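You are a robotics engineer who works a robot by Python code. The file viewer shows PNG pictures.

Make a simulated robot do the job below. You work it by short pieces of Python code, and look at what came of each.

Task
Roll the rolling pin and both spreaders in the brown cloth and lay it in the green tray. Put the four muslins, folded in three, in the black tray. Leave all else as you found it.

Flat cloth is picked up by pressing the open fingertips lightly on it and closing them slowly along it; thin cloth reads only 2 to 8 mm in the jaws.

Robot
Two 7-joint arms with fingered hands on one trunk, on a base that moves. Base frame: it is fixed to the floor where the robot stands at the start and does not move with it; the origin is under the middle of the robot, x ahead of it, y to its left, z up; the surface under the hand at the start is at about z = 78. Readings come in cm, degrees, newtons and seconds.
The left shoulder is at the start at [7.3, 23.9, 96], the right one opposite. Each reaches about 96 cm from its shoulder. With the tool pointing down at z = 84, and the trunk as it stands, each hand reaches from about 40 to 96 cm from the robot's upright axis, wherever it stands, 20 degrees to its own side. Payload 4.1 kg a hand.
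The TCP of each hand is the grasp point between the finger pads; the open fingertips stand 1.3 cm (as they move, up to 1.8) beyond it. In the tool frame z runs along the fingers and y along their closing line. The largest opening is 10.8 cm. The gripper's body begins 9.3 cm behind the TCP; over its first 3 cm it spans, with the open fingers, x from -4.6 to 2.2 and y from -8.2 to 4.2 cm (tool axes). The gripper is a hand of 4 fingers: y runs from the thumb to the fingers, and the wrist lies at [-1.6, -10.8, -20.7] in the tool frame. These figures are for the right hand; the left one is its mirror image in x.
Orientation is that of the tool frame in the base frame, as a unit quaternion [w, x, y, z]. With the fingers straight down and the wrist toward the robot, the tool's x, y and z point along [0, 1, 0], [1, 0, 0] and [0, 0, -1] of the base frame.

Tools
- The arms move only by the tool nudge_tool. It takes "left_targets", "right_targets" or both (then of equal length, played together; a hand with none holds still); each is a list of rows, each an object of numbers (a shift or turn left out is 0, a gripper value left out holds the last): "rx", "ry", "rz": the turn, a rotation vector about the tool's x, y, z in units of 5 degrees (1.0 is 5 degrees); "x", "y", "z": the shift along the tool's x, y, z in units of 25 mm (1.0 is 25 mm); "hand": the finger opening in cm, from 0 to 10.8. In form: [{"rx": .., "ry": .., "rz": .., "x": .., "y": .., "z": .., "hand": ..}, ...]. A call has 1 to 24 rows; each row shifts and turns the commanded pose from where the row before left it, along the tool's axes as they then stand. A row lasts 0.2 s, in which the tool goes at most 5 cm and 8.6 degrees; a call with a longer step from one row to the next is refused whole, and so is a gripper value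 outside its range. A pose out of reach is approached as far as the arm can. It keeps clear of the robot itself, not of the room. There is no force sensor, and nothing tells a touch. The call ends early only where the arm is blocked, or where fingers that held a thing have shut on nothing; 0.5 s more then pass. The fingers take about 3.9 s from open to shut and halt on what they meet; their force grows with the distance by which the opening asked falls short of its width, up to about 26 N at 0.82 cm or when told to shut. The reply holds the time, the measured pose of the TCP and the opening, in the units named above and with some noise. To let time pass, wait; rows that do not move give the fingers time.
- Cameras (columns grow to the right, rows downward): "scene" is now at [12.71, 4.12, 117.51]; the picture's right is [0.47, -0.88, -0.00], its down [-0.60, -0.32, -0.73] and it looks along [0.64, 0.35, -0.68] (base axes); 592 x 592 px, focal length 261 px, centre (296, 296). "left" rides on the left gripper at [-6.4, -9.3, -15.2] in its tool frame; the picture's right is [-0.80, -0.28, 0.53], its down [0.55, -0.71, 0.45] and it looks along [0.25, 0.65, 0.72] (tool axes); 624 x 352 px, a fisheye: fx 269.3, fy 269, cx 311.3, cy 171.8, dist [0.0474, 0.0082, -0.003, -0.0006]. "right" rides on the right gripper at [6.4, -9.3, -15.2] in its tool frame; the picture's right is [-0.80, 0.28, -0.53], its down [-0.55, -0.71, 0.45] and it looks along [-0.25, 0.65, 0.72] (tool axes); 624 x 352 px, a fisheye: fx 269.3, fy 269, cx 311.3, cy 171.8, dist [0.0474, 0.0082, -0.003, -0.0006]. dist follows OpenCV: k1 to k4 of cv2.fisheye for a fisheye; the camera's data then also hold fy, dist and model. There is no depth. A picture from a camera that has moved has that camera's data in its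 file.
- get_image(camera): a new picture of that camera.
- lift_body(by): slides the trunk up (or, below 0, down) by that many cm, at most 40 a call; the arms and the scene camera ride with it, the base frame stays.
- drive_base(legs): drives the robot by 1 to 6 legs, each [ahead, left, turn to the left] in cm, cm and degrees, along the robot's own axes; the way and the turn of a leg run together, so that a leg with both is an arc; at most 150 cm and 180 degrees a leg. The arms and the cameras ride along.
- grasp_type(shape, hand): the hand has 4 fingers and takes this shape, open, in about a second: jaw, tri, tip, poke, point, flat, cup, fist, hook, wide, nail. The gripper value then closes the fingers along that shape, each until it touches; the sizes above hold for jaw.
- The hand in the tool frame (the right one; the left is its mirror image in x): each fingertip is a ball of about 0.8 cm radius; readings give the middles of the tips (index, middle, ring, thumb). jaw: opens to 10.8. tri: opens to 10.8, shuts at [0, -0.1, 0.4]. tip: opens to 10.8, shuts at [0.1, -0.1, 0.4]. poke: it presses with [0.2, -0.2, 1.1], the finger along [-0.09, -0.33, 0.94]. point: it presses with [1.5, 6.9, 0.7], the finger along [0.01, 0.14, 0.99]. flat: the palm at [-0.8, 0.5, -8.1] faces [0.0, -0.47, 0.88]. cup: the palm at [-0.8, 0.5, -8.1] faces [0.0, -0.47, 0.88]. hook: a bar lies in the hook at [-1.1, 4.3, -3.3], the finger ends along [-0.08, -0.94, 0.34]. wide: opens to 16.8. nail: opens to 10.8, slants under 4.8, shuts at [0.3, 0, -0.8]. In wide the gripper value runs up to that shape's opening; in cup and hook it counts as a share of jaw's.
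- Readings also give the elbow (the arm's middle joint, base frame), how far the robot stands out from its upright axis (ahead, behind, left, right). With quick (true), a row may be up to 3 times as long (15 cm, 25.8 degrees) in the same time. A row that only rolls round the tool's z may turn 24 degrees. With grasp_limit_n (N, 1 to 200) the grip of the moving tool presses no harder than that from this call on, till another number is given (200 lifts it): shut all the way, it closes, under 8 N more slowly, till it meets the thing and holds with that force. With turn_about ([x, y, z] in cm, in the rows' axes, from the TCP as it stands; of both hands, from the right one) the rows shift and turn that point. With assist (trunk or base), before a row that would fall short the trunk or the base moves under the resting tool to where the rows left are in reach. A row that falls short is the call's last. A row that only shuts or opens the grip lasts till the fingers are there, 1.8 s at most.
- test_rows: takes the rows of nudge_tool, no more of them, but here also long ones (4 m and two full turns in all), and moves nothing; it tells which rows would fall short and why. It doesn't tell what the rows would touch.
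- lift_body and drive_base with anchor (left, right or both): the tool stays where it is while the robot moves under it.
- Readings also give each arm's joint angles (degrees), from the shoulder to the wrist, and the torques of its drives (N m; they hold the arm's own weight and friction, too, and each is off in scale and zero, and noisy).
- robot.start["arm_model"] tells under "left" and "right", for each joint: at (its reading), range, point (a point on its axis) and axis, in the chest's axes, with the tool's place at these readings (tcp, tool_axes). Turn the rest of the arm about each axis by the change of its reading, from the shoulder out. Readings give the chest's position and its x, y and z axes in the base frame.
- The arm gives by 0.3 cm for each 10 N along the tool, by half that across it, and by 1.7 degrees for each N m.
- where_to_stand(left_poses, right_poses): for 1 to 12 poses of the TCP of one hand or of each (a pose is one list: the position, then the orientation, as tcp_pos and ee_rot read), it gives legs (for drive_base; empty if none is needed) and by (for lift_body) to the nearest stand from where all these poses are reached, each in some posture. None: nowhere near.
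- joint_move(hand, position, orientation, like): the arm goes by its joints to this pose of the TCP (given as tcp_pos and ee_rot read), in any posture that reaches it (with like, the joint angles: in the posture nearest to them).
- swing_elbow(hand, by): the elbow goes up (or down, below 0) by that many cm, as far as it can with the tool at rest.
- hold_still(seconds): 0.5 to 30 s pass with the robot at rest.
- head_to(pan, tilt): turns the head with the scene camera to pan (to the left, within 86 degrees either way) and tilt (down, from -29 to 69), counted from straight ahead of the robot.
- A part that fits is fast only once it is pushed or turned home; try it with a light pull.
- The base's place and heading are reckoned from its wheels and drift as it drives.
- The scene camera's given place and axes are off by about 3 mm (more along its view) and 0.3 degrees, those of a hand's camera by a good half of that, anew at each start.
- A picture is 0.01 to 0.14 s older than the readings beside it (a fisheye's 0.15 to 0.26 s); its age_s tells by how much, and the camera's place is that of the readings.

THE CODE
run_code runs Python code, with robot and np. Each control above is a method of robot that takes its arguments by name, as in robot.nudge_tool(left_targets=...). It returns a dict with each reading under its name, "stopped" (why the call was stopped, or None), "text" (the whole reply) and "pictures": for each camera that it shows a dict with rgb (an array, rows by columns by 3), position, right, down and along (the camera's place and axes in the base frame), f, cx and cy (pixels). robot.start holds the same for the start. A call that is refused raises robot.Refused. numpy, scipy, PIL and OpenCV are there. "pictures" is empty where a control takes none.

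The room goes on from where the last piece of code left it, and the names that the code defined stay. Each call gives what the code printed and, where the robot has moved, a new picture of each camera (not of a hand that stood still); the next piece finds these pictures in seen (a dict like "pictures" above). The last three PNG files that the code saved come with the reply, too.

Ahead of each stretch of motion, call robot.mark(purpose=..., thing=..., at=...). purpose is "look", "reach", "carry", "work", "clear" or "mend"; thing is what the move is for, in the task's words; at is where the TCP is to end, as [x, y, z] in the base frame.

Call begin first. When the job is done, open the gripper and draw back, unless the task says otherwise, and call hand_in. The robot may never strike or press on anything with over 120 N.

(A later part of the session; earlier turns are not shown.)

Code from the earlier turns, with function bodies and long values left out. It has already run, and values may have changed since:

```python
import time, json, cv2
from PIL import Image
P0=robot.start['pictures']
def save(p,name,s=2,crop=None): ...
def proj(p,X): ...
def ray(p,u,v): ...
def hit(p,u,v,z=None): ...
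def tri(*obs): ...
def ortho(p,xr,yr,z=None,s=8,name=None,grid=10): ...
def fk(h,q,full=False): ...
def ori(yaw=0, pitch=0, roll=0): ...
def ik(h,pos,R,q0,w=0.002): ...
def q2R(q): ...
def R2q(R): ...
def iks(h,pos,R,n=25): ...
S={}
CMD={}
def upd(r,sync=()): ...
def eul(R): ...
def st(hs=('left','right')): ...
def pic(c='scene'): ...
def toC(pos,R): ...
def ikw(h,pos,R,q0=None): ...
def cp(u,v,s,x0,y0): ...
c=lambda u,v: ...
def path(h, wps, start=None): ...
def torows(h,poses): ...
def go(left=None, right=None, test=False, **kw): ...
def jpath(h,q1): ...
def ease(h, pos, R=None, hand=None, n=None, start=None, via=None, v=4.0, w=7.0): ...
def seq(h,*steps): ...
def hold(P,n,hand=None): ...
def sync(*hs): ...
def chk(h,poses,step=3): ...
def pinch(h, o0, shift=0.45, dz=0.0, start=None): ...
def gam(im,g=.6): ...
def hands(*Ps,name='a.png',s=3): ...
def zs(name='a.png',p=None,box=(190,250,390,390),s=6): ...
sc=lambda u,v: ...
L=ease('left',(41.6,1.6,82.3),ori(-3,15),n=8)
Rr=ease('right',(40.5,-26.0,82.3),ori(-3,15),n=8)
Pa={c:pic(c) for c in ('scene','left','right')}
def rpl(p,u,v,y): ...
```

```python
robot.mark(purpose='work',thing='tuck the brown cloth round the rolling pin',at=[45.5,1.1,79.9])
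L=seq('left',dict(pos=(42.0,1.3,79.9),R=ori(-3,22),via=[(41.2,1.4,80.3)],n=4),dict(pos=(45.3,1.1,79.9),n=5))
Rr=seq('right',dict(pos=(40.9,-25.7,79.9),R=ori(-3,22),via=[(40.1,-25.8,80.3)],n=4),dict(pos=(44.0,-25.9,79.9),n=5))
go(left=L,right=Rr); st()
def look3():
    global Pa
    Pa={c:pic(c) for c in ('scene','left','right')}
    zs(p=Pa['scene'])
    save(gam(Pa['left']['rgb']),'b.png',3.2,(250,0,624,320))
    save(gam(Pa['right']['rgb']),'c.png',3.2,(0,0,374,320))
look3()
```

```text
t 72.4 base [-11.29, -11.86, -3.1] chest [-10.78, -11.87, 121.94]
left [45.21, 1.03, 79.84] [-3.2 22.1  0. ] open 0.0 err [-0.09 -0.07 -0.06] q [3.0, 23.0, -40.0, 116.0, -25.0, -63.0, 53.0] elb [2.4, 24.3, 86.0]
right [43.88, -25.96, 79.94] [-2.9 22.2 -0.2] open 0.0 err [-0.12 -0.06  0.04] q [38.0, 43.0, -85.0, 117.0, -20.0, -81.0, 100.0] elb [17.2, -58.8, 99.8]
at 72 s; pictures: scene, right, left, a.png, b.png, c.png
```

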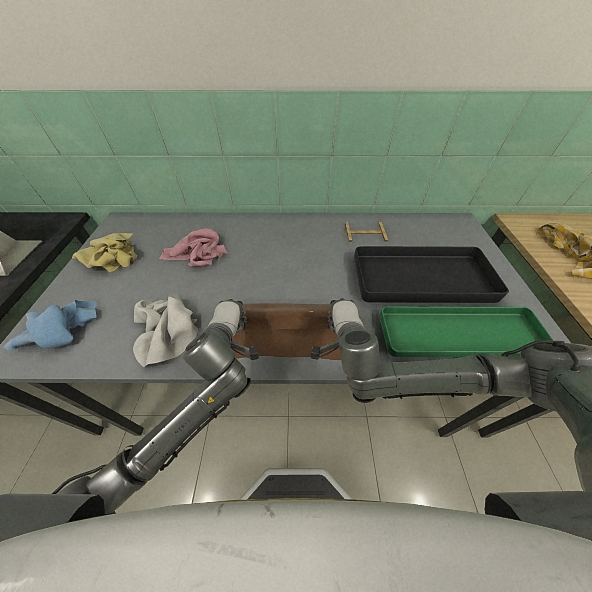

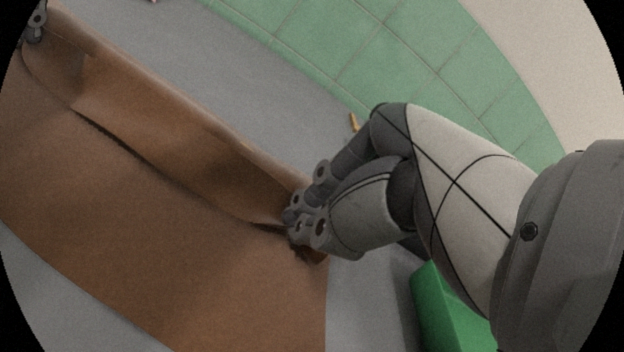

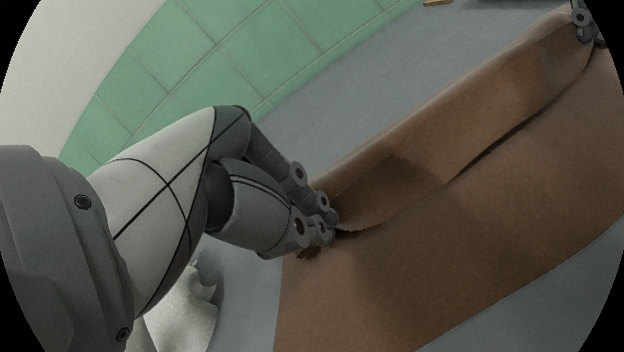

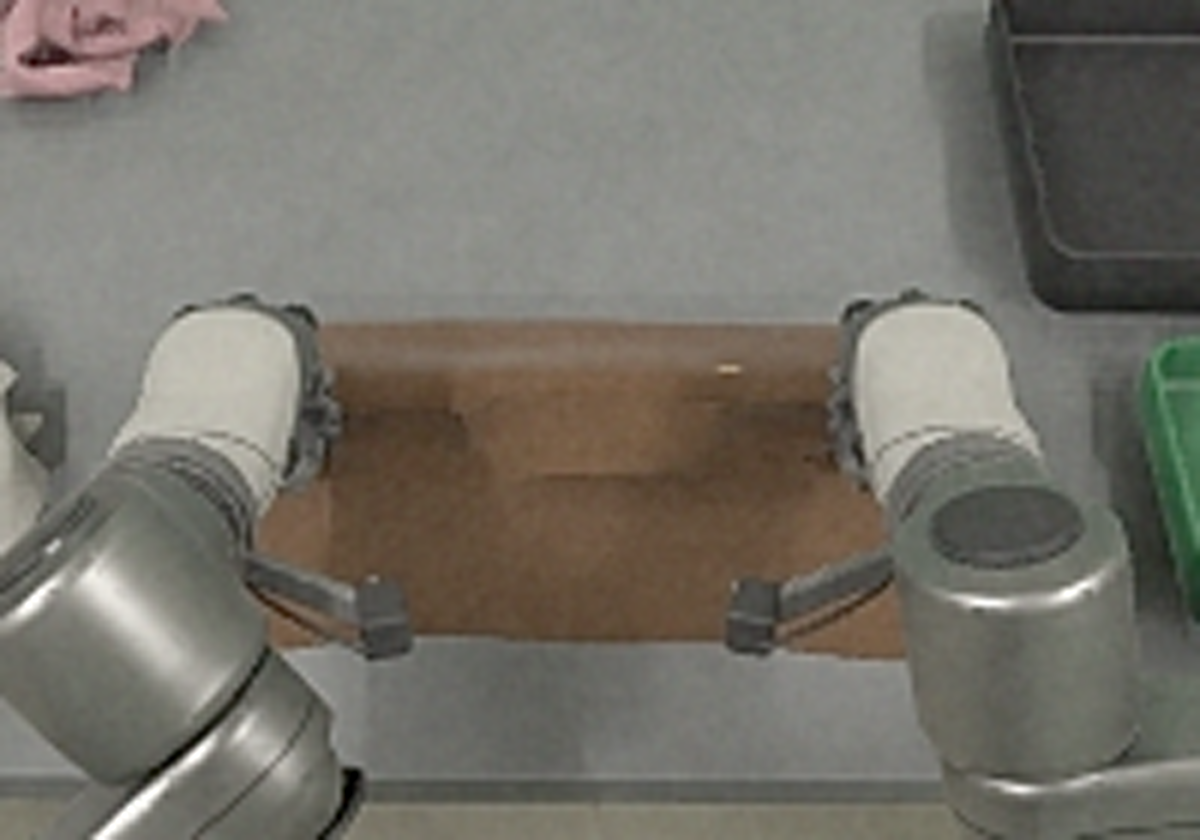

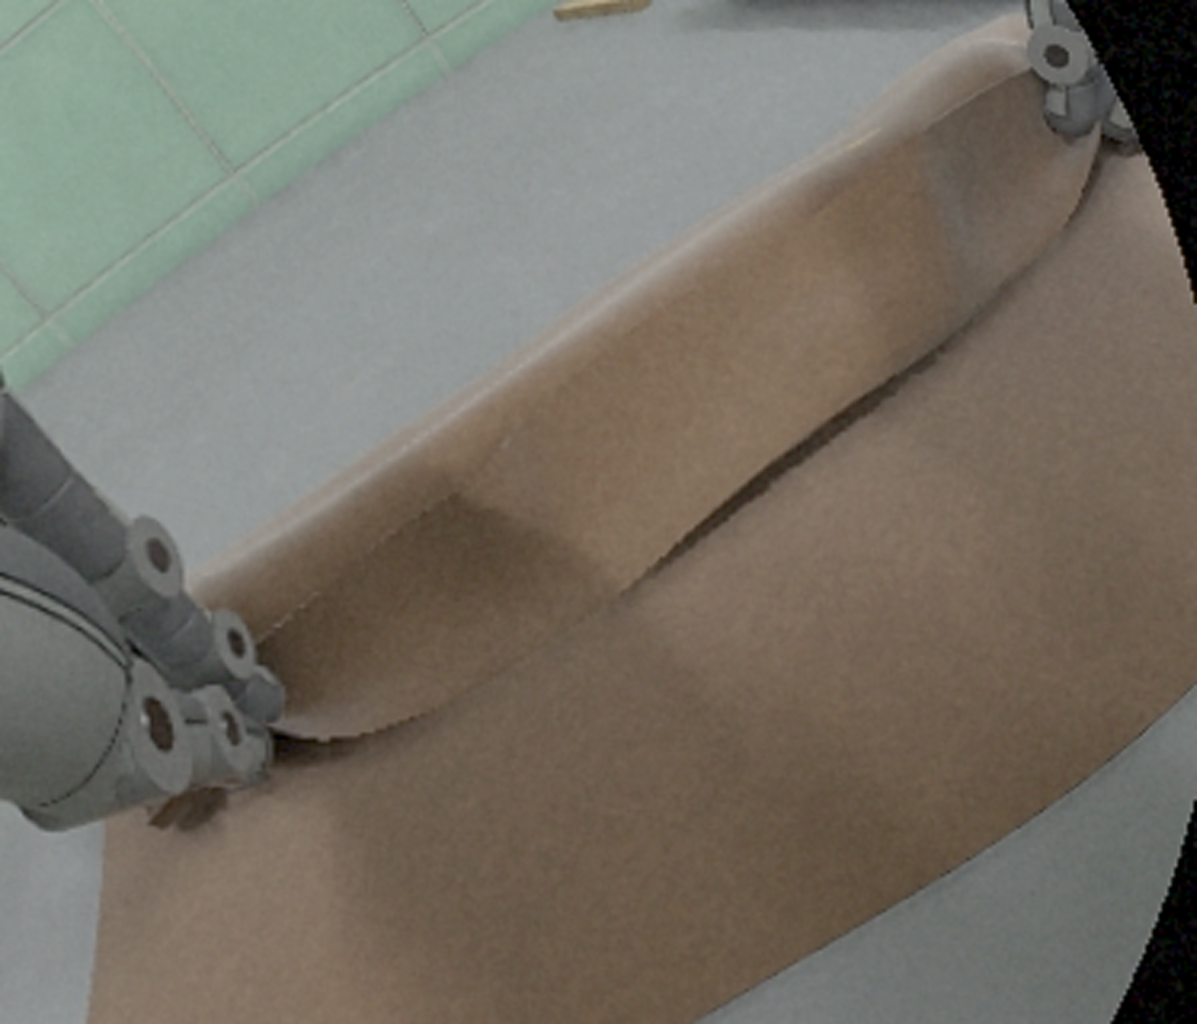

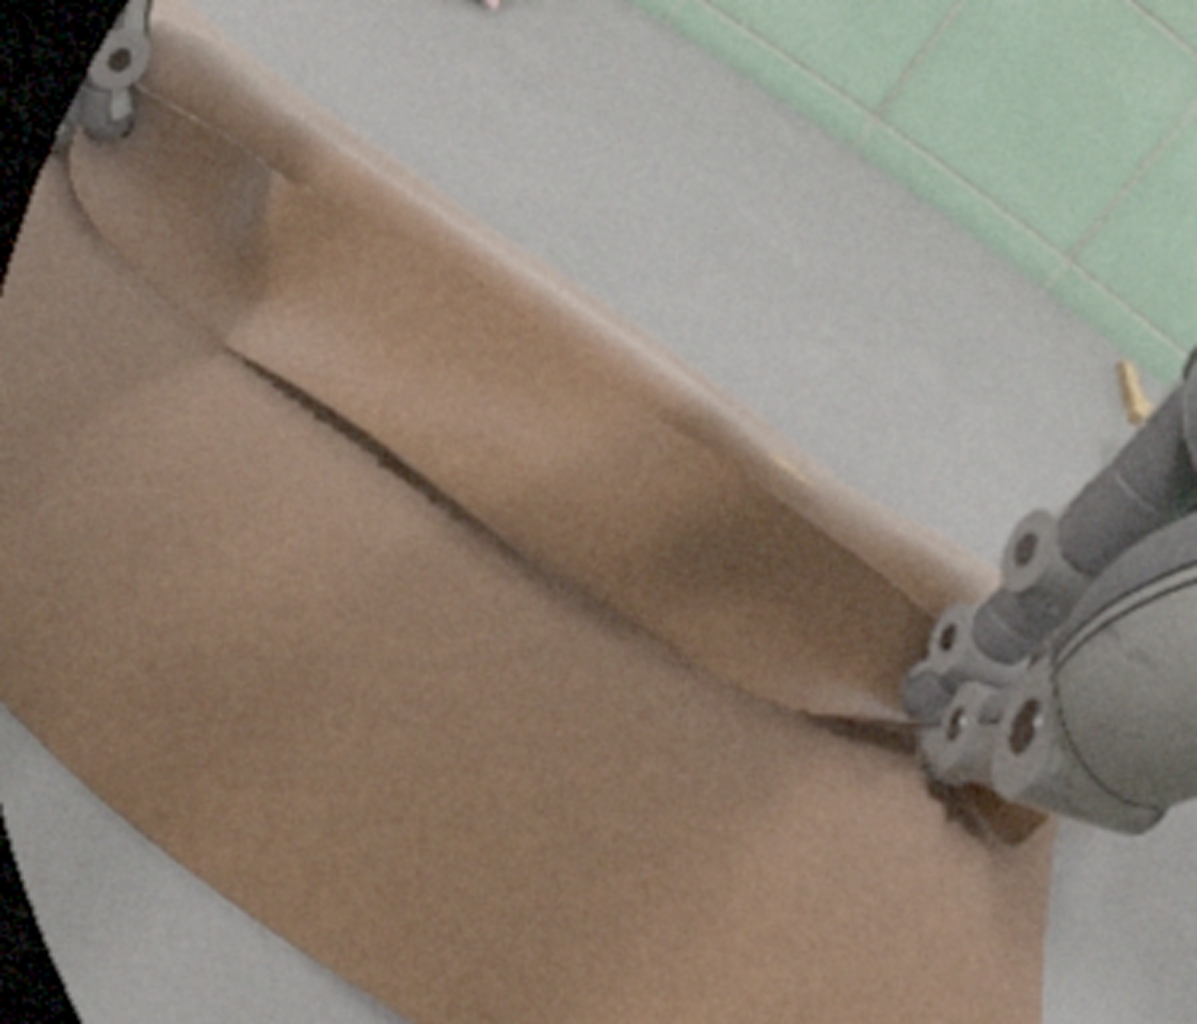

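```python
print('spot',tri((Pa['scene'],*sc(729,369)),(Pa['left'],*cp(862,140,3.2,250,0)),(Pa['right'],*cp(790,467,3.2,0,0))))
print('edge pt',tri((Pa['left'],*cp(625,592,3.2,250,0)),(Pa['right'],*cp(225,347,3.2,0,0))))
for z in (78.2,79,80,81): print(z,[hit(Pa['scene'],*sc(600,v),z).round(1)[0] for v in (319,352,478,641)],[hit(Pa['scene'],*sc(u,v),z).round(1)[:2] for u,v in((400,410),(780,402))])
a=ortho(Pa['left'],(30,56),(-34,8),z=78.4,s=26,grid=2); b=ortho(Pa['right'],(30,56),(-34,8),z=78.4,s=26,grid=2)
Image.fromarray(gam(np.vstack([a,b]))).save('a.png')
```

```text
spot (array([ 46.97, -19.44,  81.15]), [0.21, 0.1, 0.21])
edge pt (array([43.35, -7.65, 78.08]), [0.1, 0.1])
78.2 [np.float64(52.7), np.float64(50.6), np.float64(42.9), np.float64(34.3)] [array([47.5, -2.9]), array([ 47. , -21.9])]
79 [np.float64(52.1), np.float64(50.0), np.float64(42.4), np.float64(33.9)] [array([46.9, -3. ]), array([ 46.4, -21.8])]
80 [np.float64(51.3), np.float64(49.2), np.float64(41.8), np.float64(33.4)] [array([46.2, -3.2]), array([ 45.7, -21.7])]
81 [np.float64(50.5), np.float64(48.5), np.float64(41.2), np.float64(32.9)] [array([45.5, -3.3]), array([ 45. , -21.5])]
at 72 s; pictures: a.png
```

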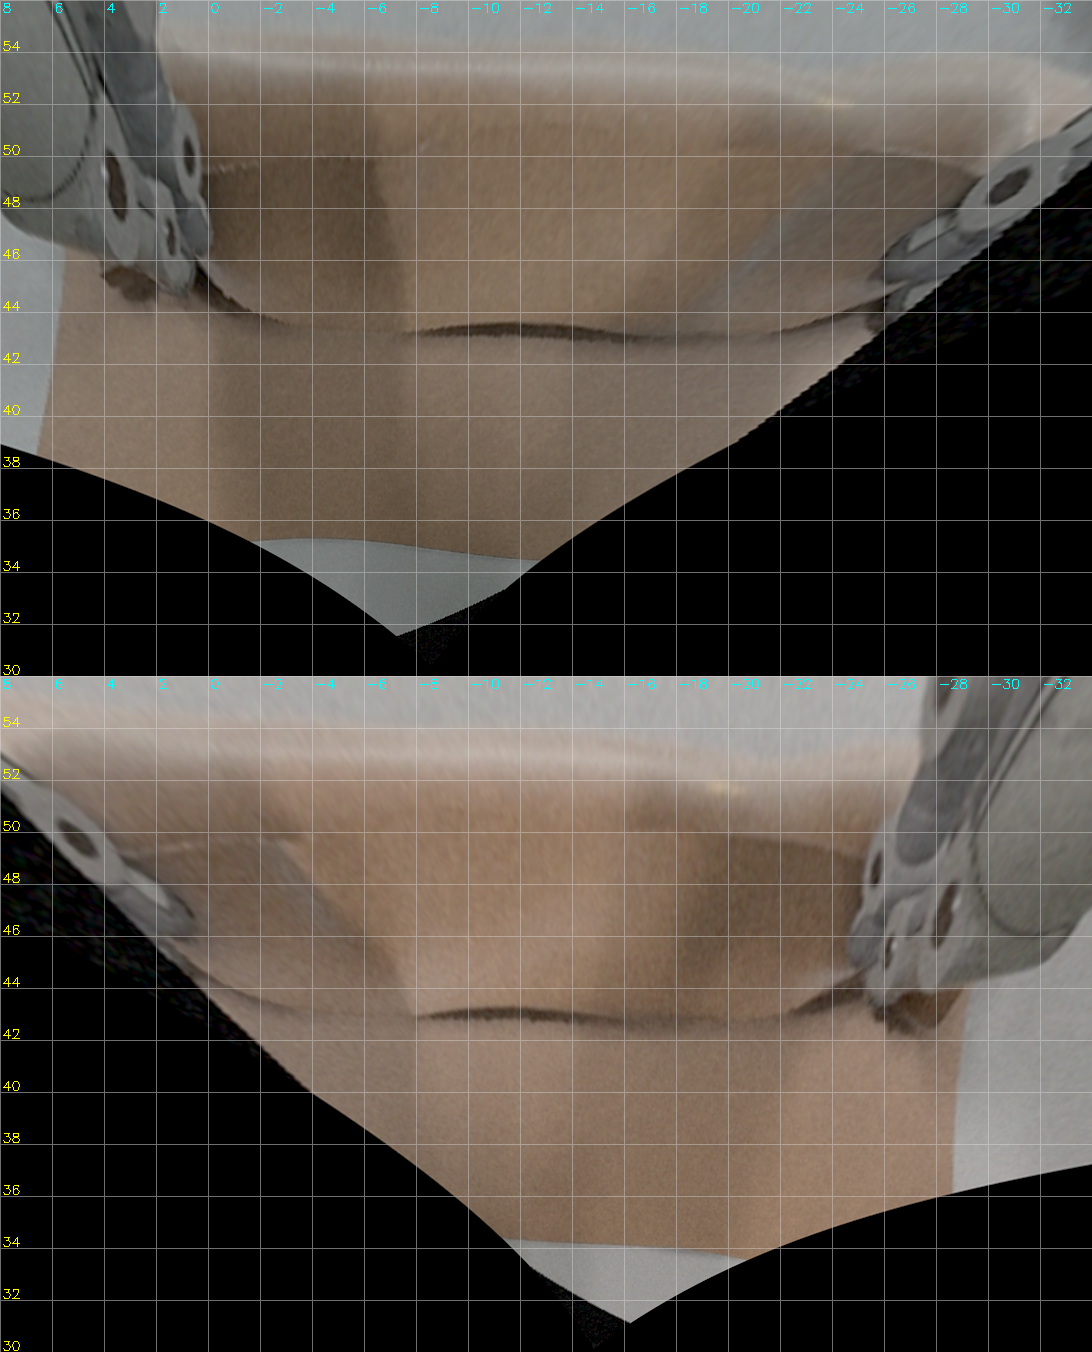

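```python
robot.mark(purpose='clear',thing='flap of the brown cloth',at=[43,1,88])
def rel(h,d,R=None,hand=None,**k): return dict(pos=CMD[h][0]+np.array(d,float),R=R,hand=hand,**k)
L=seq('left',rel('left',(-1.2,.6,.1),hand=2.2,n=4),rel('left',(-2.2,1.0,1.6),n=3),rel('left',(-2.5,-1,9),R=ori(-3,10),n=4))
Rr=seq('right',rel('right',(-1.2,-.6,.1),hand=2.2,n=4),rel('right',(-2.2,-1.0,1.6),n=3),rel('right',(-2.5,1.5,9),R=ori(-3,10),n=4))
go(left=L,right=Rr); st()
robot.mark(purpose='reach',thing='the roll',at=[43,0,89])
upd(robot.grasp_type(shape='flat',hand='left')); r=upd(robot.grasp_type(shape='flat',hand='right')); print(S['left_fingertips'],S['right_fingertips'],S['left_opening'])
look3()
```

```text
t 75.1 base [-11.3, -11.86, -3.1] chest [-10.74, -11.87, 121.94]
left [42.7, 0.06, 88.78] [-3.1 10.1 -0.2] open 2.22 err [-0.1  -0.04 -0.12] q [14.0, 21.0, -37.0, 132.0, -8.0, -94.0, 45.0] elb [9.9, 22.4, 87.2]
right [41.43, -24.48, 88.95] [-2.9 10.5  0.2] open 2.39 err [-0.07 -0.08  0.05] q [46.0, 45.0, -77.0, 133.0, 5.0, -94.0, 93.0] elb [21.1, -58.6, 104.1]
[[-1.27, 10.4, -2.68], [1.06, 11.49, -2.01], [3.53, 10.48, -2.53], [-1.4, 5.32, -3.07]] [[1.2, 9.99, -2.25], [-1.17, 11.34, -1.89], [-3.47, 10.35, -2.3], [1.3, 5.0, -2.65]] 10.37
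at 77 s; pictures: scene, right, left, a.png, b.png, c.png
```

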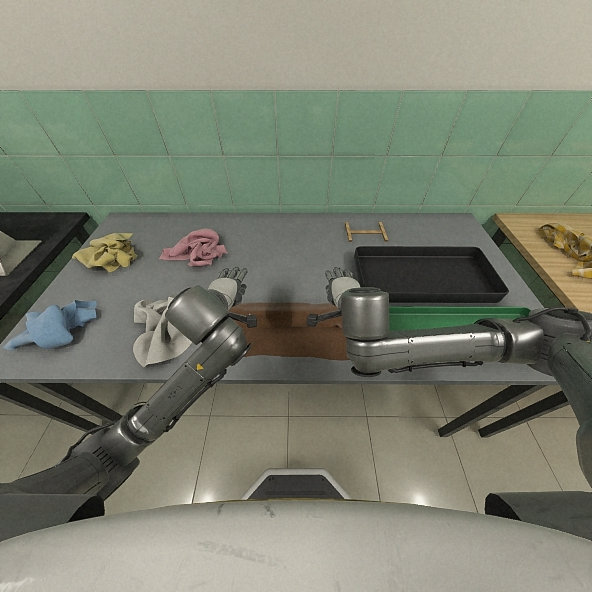

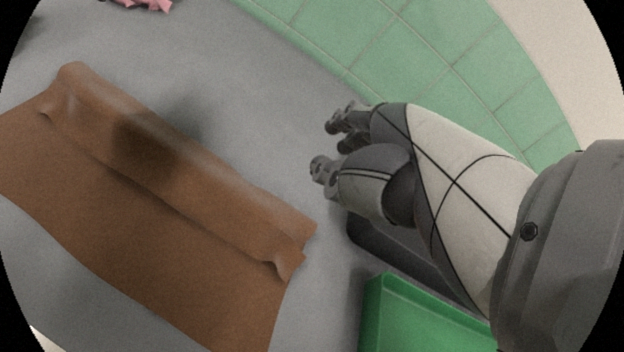

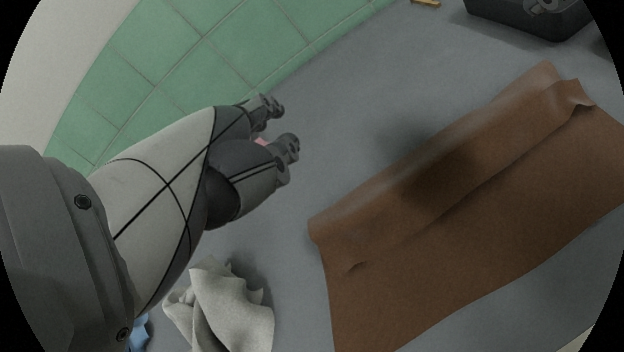

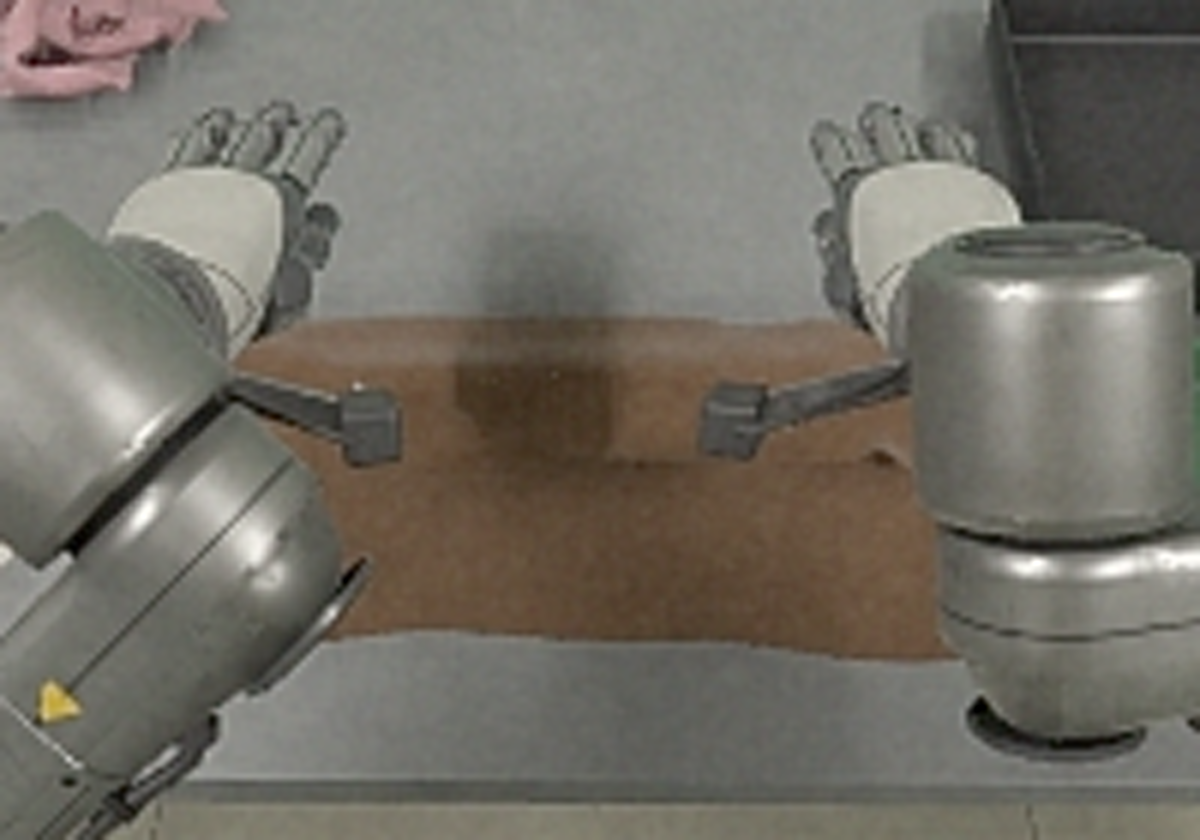

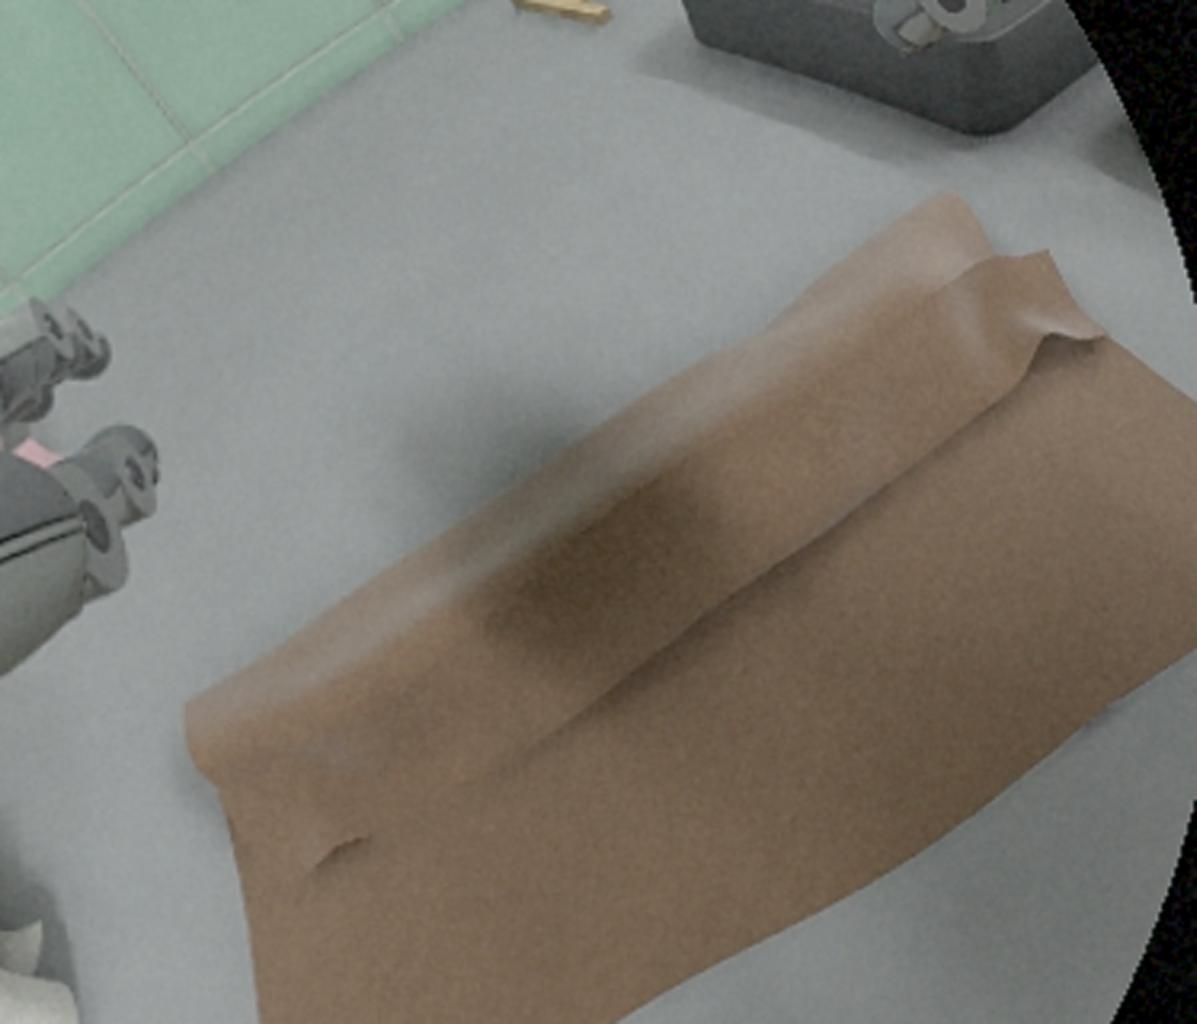

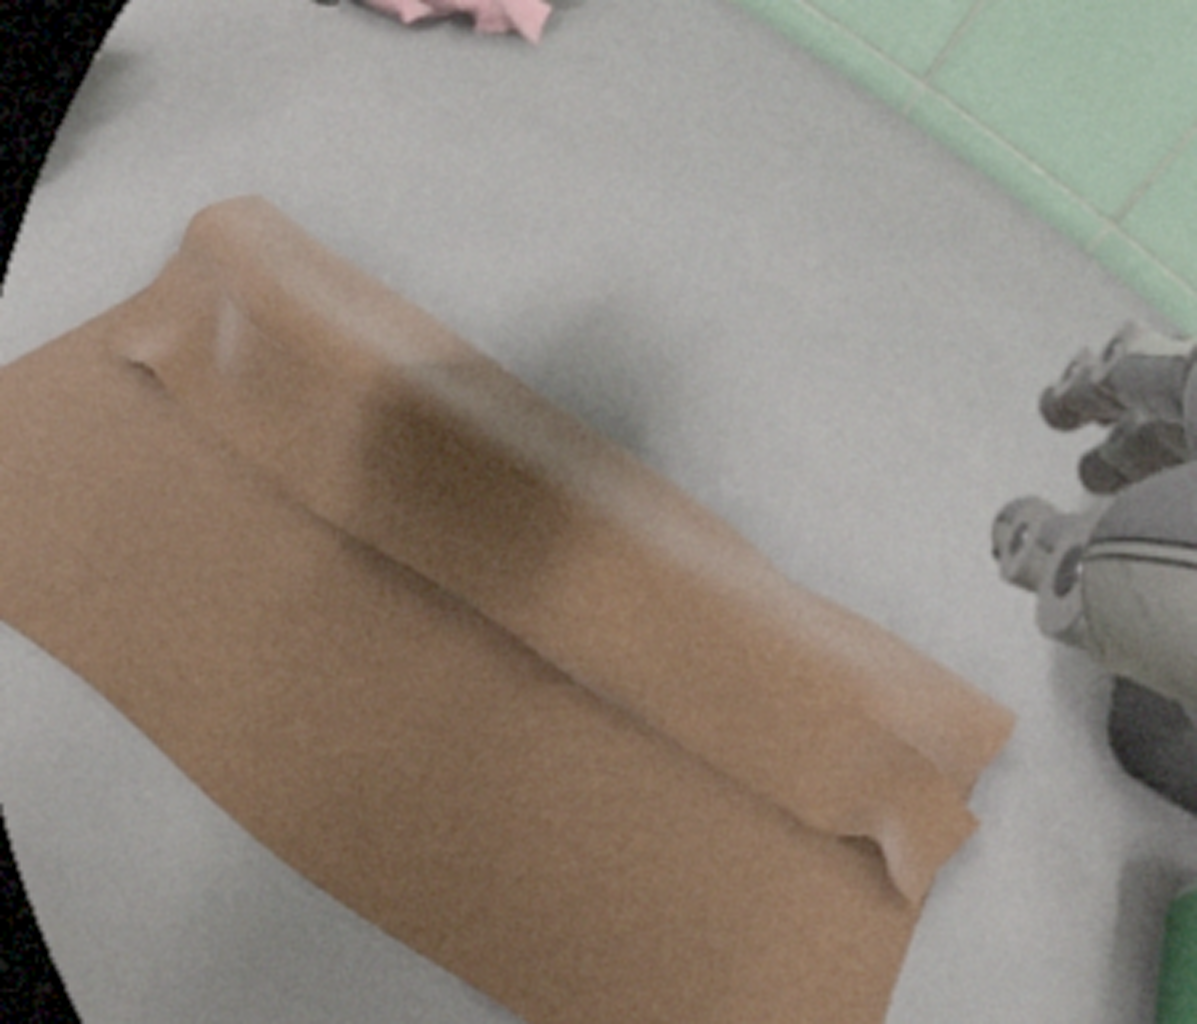

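```python
def tool2w(h,p): return np.array(S[h+'_tcp_pos'])+q2R(S[h+'_ee_rot'])@np.array(p,float)
def w2tool(h,X): return q2R(S[h+'_ee_rot']).T@(np.array(X)-S[h+'_tcp_pos'])
def toolplane(h,p,xt,yr=(-10,14),zr=(-14,4),s=40):
    ys=yr[0]+(np.arange(int((yr[1]-yr[0])*s))+.5)/s; zs_=zr[0]+(np.arange(int((zr[1]-zr[0])*s))+.5)/s
    Y,Z=np.meshgrid(ys,zs_); X=np.stack([np.full_like(Y,xt),Y,Z],-1)@q2R(S[h+'_ee_rot']).T+S[h+'_tcp_pos']
    uv=proj(p,X).astype(np.float32); im=gam(cv2.remap(np.ascontiguousarray(p['rgb']),uv[...,0],uv[...,1],cv2.INTER_CUBIC),.7)
    for y in range(yr[0],yr[1],2):
        cv2.line(im,((y-yr[0])*s,0),((y-yr[0])*s,im.shape[0]),(200,200,80),1); cv2.putText(im,str(y),((y-yr[0])*s+2,12),0,.45,(255,255,0),1)
    for z in range(zr[0],zr[1],2):
        cv2.line(im,(0,(z-zr[0])*s),(im.shape[1],(z-zr[0])*s),(200,200,80),1); cv2.putText(im,str(z),(2,(z-zr[0])*s+12),0,.45,(0,255,255),1)
    return im
Image.fromarray(toolplane('right',Pa['right'],1.5)).save('a.png')
S0=dict(S); S.update(robot.start)
Image.fromarray(toolplane('left',P0['scene'],0.5,(-20,12),(-28,4),30)).save('b.png')
S.clear(); S.update(S0)
save(gam(Pa['right']['rgb']),'c.png',5,(290,80,520,280))
```

```text
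at 77 s; pictures: a.png, b.png, c.png
```

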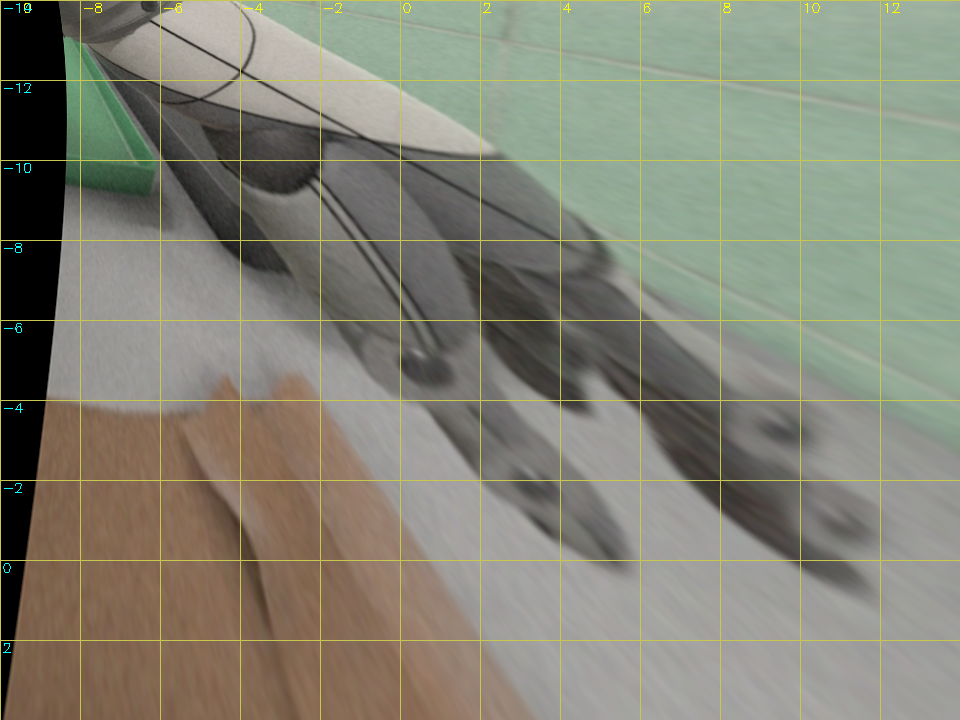

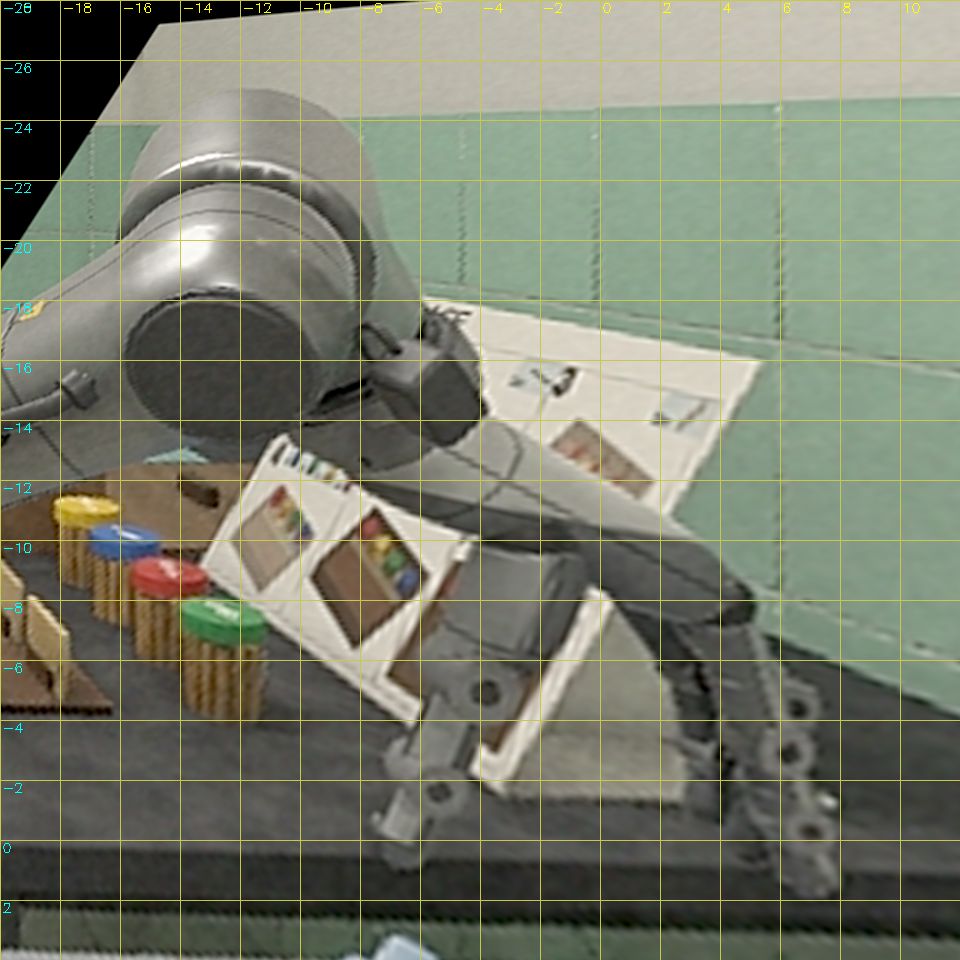

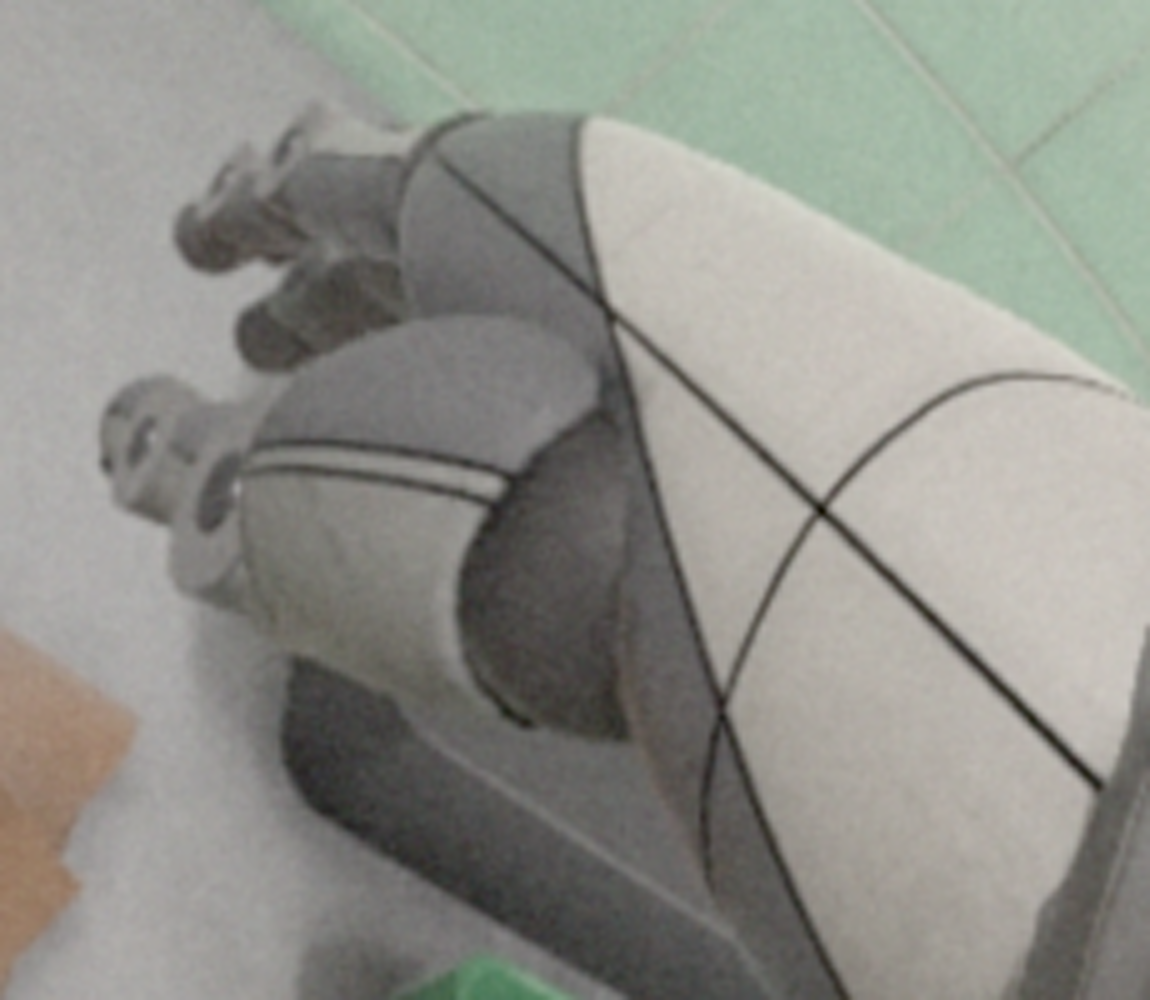

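```python
PITCH=12
def fing(pitch):
    R=ori(0,pitch)
    tips=np.array([[1.25,10.3,-2.55],[-1.1,11.45,-2.0],[-3.5,10.45,-2.5]]); d=np.array([0,.79,.62])
    return [((R@t)[[0,2]],(R@(t-5*d))[[0,2]]) for t in tips]   # (x,z) relative to TCP
def touch(dx,Rcs,pitch):
    # TCP at x=dx from the roll centre: height of TCP over centre at touch, contact angle
    best=(-99,0,0)
    for (a,b),Rc in zip(fing(pitch),Rcs):
        P=a+(b-a)*np.linspace(0,1,120)[:,None]; x=P[:,0]+dx; m=np.abs(x)<Rc+.8
        if not m.any(): continue
        z=np.sqrt((Rc+.8)**2-x[m]**2)-P[m,1]; i=z.argmax()
        if z[i]>best[0]: best=(z[i],np.arcsin(x[m][i]/(Rc+.8)),Rc)
    return best
def stroke(u0,u1,Rcs=(1.68,1.58,1.45),Rg=1.8,pitch=PITCH):
    # u: middle fingertip x relative to the roll centre. returns rows of (centre shift, tcp x, tcp z rel. to start centre, phi)
    off=fing(pitch)[1][0][0]; c=0; out=[]; us=np.linspace(u0,u1,81)
    for i,u in enumerate(us):
        z,phi,Rc=touch(u-off,Rcs,pitch)
        if i: c+=(u-us[i-1])/(Rc/Rg*np.cos(phi))
        out.append((c,c+u-off,z,np.degrees(phi)))
    return np.array(out)
print(fing(PITCH)); print(stroke(3.2,-1.2)[::8].round(2))
Pa={c:pic(c) for c in ('scene','left','right')}
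a=ortho(Pa['left'],(30,56),(-34,8),z=81.0,s=26,grid=2); b=ortho(Pa['right'],(30,56),(-34,8),z=81.0,s=26,grid=2)
Image.fromarray(gam(np.vstack([a,b]))).save('a.png')
for h,y in (('left',-3),('right',-21.7)):
    for x in (38,23): print(h,x,ikw(h,(x,y,78),ori(-3,PITCH)))
```

```text
[(array([9.54474548, 4.6357668 ]), array([5.03653621, 6.84677318])), (array([10.78396665,  4.33688406]), array([6.27575738, 6.54789044])), (array([9.7018632 , 4.61804617]), array([5.19365394, 6.82905255]))]
[[  0.    -7.58  -2.84  26.06]
 [ -0.53  -8.55  -2.62  26.44]
 [ -1.05  -9.51  -2.4   25.84]
 [ -1.55 -10.46  -2.24  14.97]
 [ -2.03 -11.37  -2.16   4.64]
 [ -2.5  -12.29  -2.17  -5.54]
 [ -3.03 -13.26  -2.02  13.61]
 [ -3.54 -14.2   -1.96   2.89]
 [ -4.04 -15.14  -1.98  -7.73]
 [ -4.56 -16.1   -2.08 -18.62]
 [ -5.11 -17.1   -2.28 -30.28]]
left 38 (array([  1.9,  20.3, -47.4, 121.5, -23.2, -76.5,  52.9]), np.float64(0.0), array([ 1., 22., 85.]))
left 23 (array([-13.9,  25.4, -61.5, 132.5, -42. , -78. ,  59.7]), np.float64(0.0), array([-10.,  26.,  87.]))
right 38 (array([ 38.2,  37.5, -87.6, 121.2, -10.5, -89.1,  98.8]), np.float64(0.0), array([ 18., -56.,  98.]))
right 23 (array([  27.6,   35.8, -100.5,  133.1,  -28.3, -104.9,  100.7]), np.float64(0.0), array([ 11., -56.,  93.]))
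at 77 s; pictures: a.png
```

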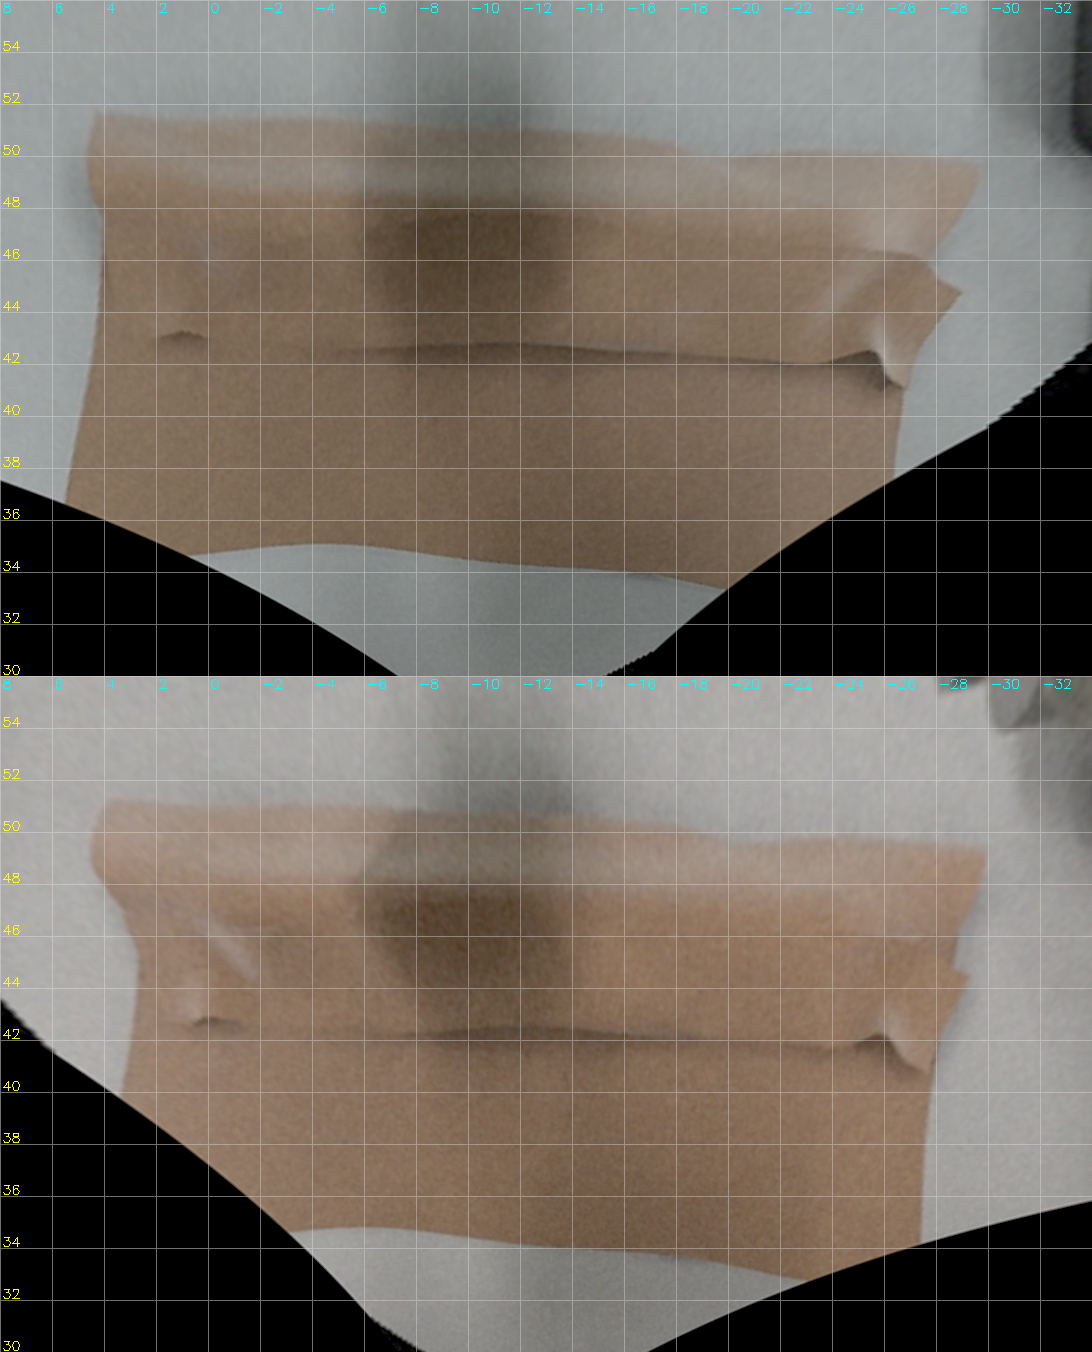

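```python
YAW=-3.0; ex=np.array([np.cos(np.radians(YAW)),np.sin(np.radians(YAW)),0]); ey=np.array([-ex[1],ex[0],0])
RR=ori(YAW,PITCH)
def rollpose(h,C,x,z): return np.array(C,float)+ex*x+ey*(9.3 if h=='left' else -9.3)+[0,0,z]
C=np.array([47.8,-12.3,79.8])
T=stroke(-0.4,2.3); print(T[::10].round(2))
robot.mark(purpose='reach',thing='the roll',at=rollpose('left',C,T[0,1],T[0,2]).round(1).tolist())
M={}
for h in ('left','right'):
    p=rollpose(h,C,T[0,1],T[0,2]-.1)
    M[h]=seq(h,dict(pos=p+[0,0,1],R=RR,via=[p+[0,0,5]],n=5),dict(pos=p,n=2))
go(**M); st(); print(S['left_fingertips'],S['right_fingertips'])
```

```text
[[  0.   -11.18  -1.99  -9.68]
 [  0.39 -10.46  -1.96  -1.5 ]
 [  0.77  -9.74  -1.97   6.64]
 [  1.16  -9.01  -2.04  14.91]
 [  1.57  -8.26  -2.15  23.53]
 [  1.93  -7.56  -2.16   1.12]
 [  2.3   -6.86  -2.19   8.95]
 [  2.67  -6.15  -2.26  16.96]
 [  3.06  -5.42  -2.39  25.32]]
t 78.8 base [-11.3, -11.86, -3.1] chest [-10.81, -11.86, 121.98]
left [37.06, -2.48, 77.64] [-2.9 12.1  0.2] open 10.37 err [-0.06 -0.05 -0.07] q [0.0, 21.0, -48.0, 122.0, -25.0, -76.0, 53.0] elb [0.0, 23.0, 85.4]
right [36.12, -21.06, 77.75] [-2.9 11.9  0.1] open 10.37 err [-0.02 -0.06  0.04] q [37.0, 37.0, -89.0, 123.0, -13.0, -92.0, 99.0] elb [17.3, -55.3, 97.0]
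[[-1.27, 10.4, -2.68], [1.06, 11.49, -2.01], [3.53, 10.48, -2.53], [-1.4, 5.32, -3.07]] [[1.21, 10.44, -2.69], [-1.21, 11.48, -2.15], [-3.64, 10.5, -2.55], [1.39, 5.35, -3.01]]
at 79 s; pictures: scene, right, left
```

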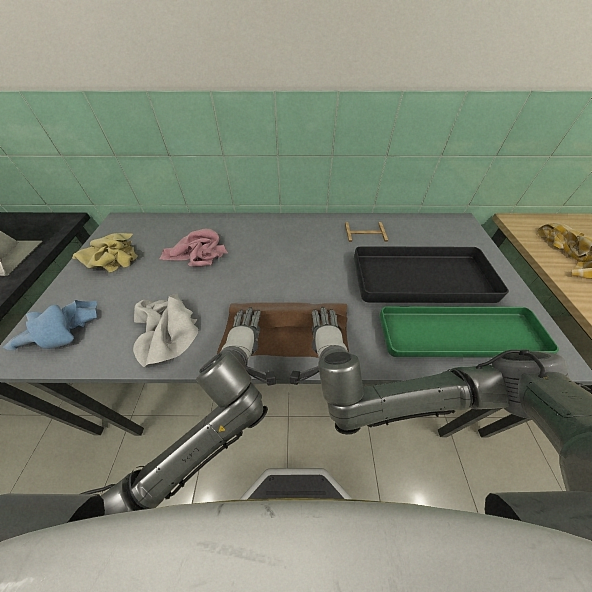

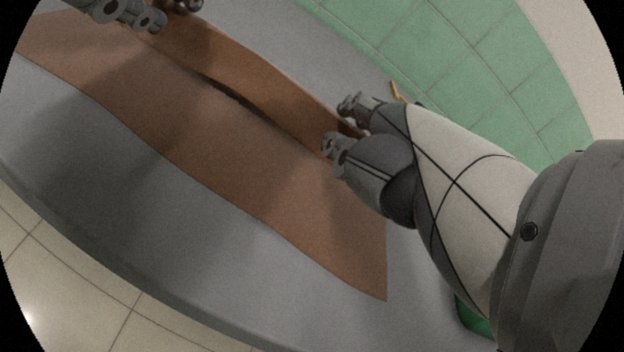

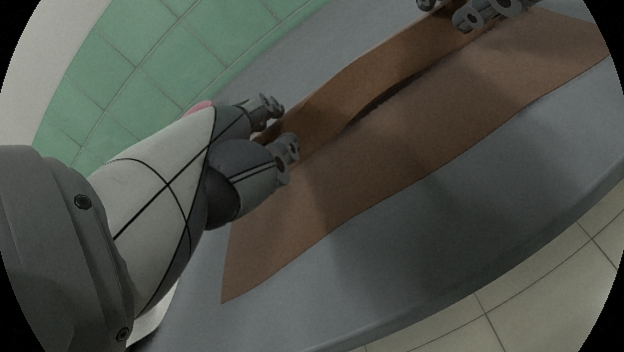

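```python
robot.mark(purpose='work',thing='roll the brown cloth',at=[42.5,-2.8,77])
go(**{h:ease(h,CMD[h][0]+[0,0,-.35],n=1) for h in CMD}); st(); print(S['left_fingertips'],S['right_fingertips'])
def low3():
    global Pa
    Pa={c:pic(c) for c in ('scene','left','right')}
    zs(p=Pa['scene'],box=(200,280,380,400),s=7)
    save(np.vstack([gam(Pa['left']['rgb'][:240,200:600]),gam(Pa['right']['rgb'][:240,24:424])]),'b.png',3)
low3()
```

```text
t 79.5 base [-11.3, -11.86, -3.1] chest [-10.82, -11.86, 121.98]
left [37.05, -2.49, 77.25] [-2.9 12.2  0.1] open 10.37 err [-0.07 -0.06 -0.11] q [-0.0, 21.0, -48.0, 122.0, -25.0, -75.0, 53.0] elb [-0.2, 23.0, 85.4]
right [36.07, -21.07, 77.38] [-2.9 11.9  0.1] open 10.37 err [-0.07 -0.07  0.02] q [36.0, 37.0, -89.0, 122.0, -13.0, -91.0, 100.0] elb [17.1, -55.3, 96.8]
[[-1.27, 10.4, -2.68], [1.07, 11.39, -2.12], [3.53, 10.48, -2.53], [-1.4, 5.32, -3.07]] [[1.21, 10.44, -2.69], [-1.21, 11.48, -2.15], [-3.64, 10.5, -2.55], [1.39, 5.35, -3.01]]
at 80 s; pictures: scene, right, left, a.png, b.png
```

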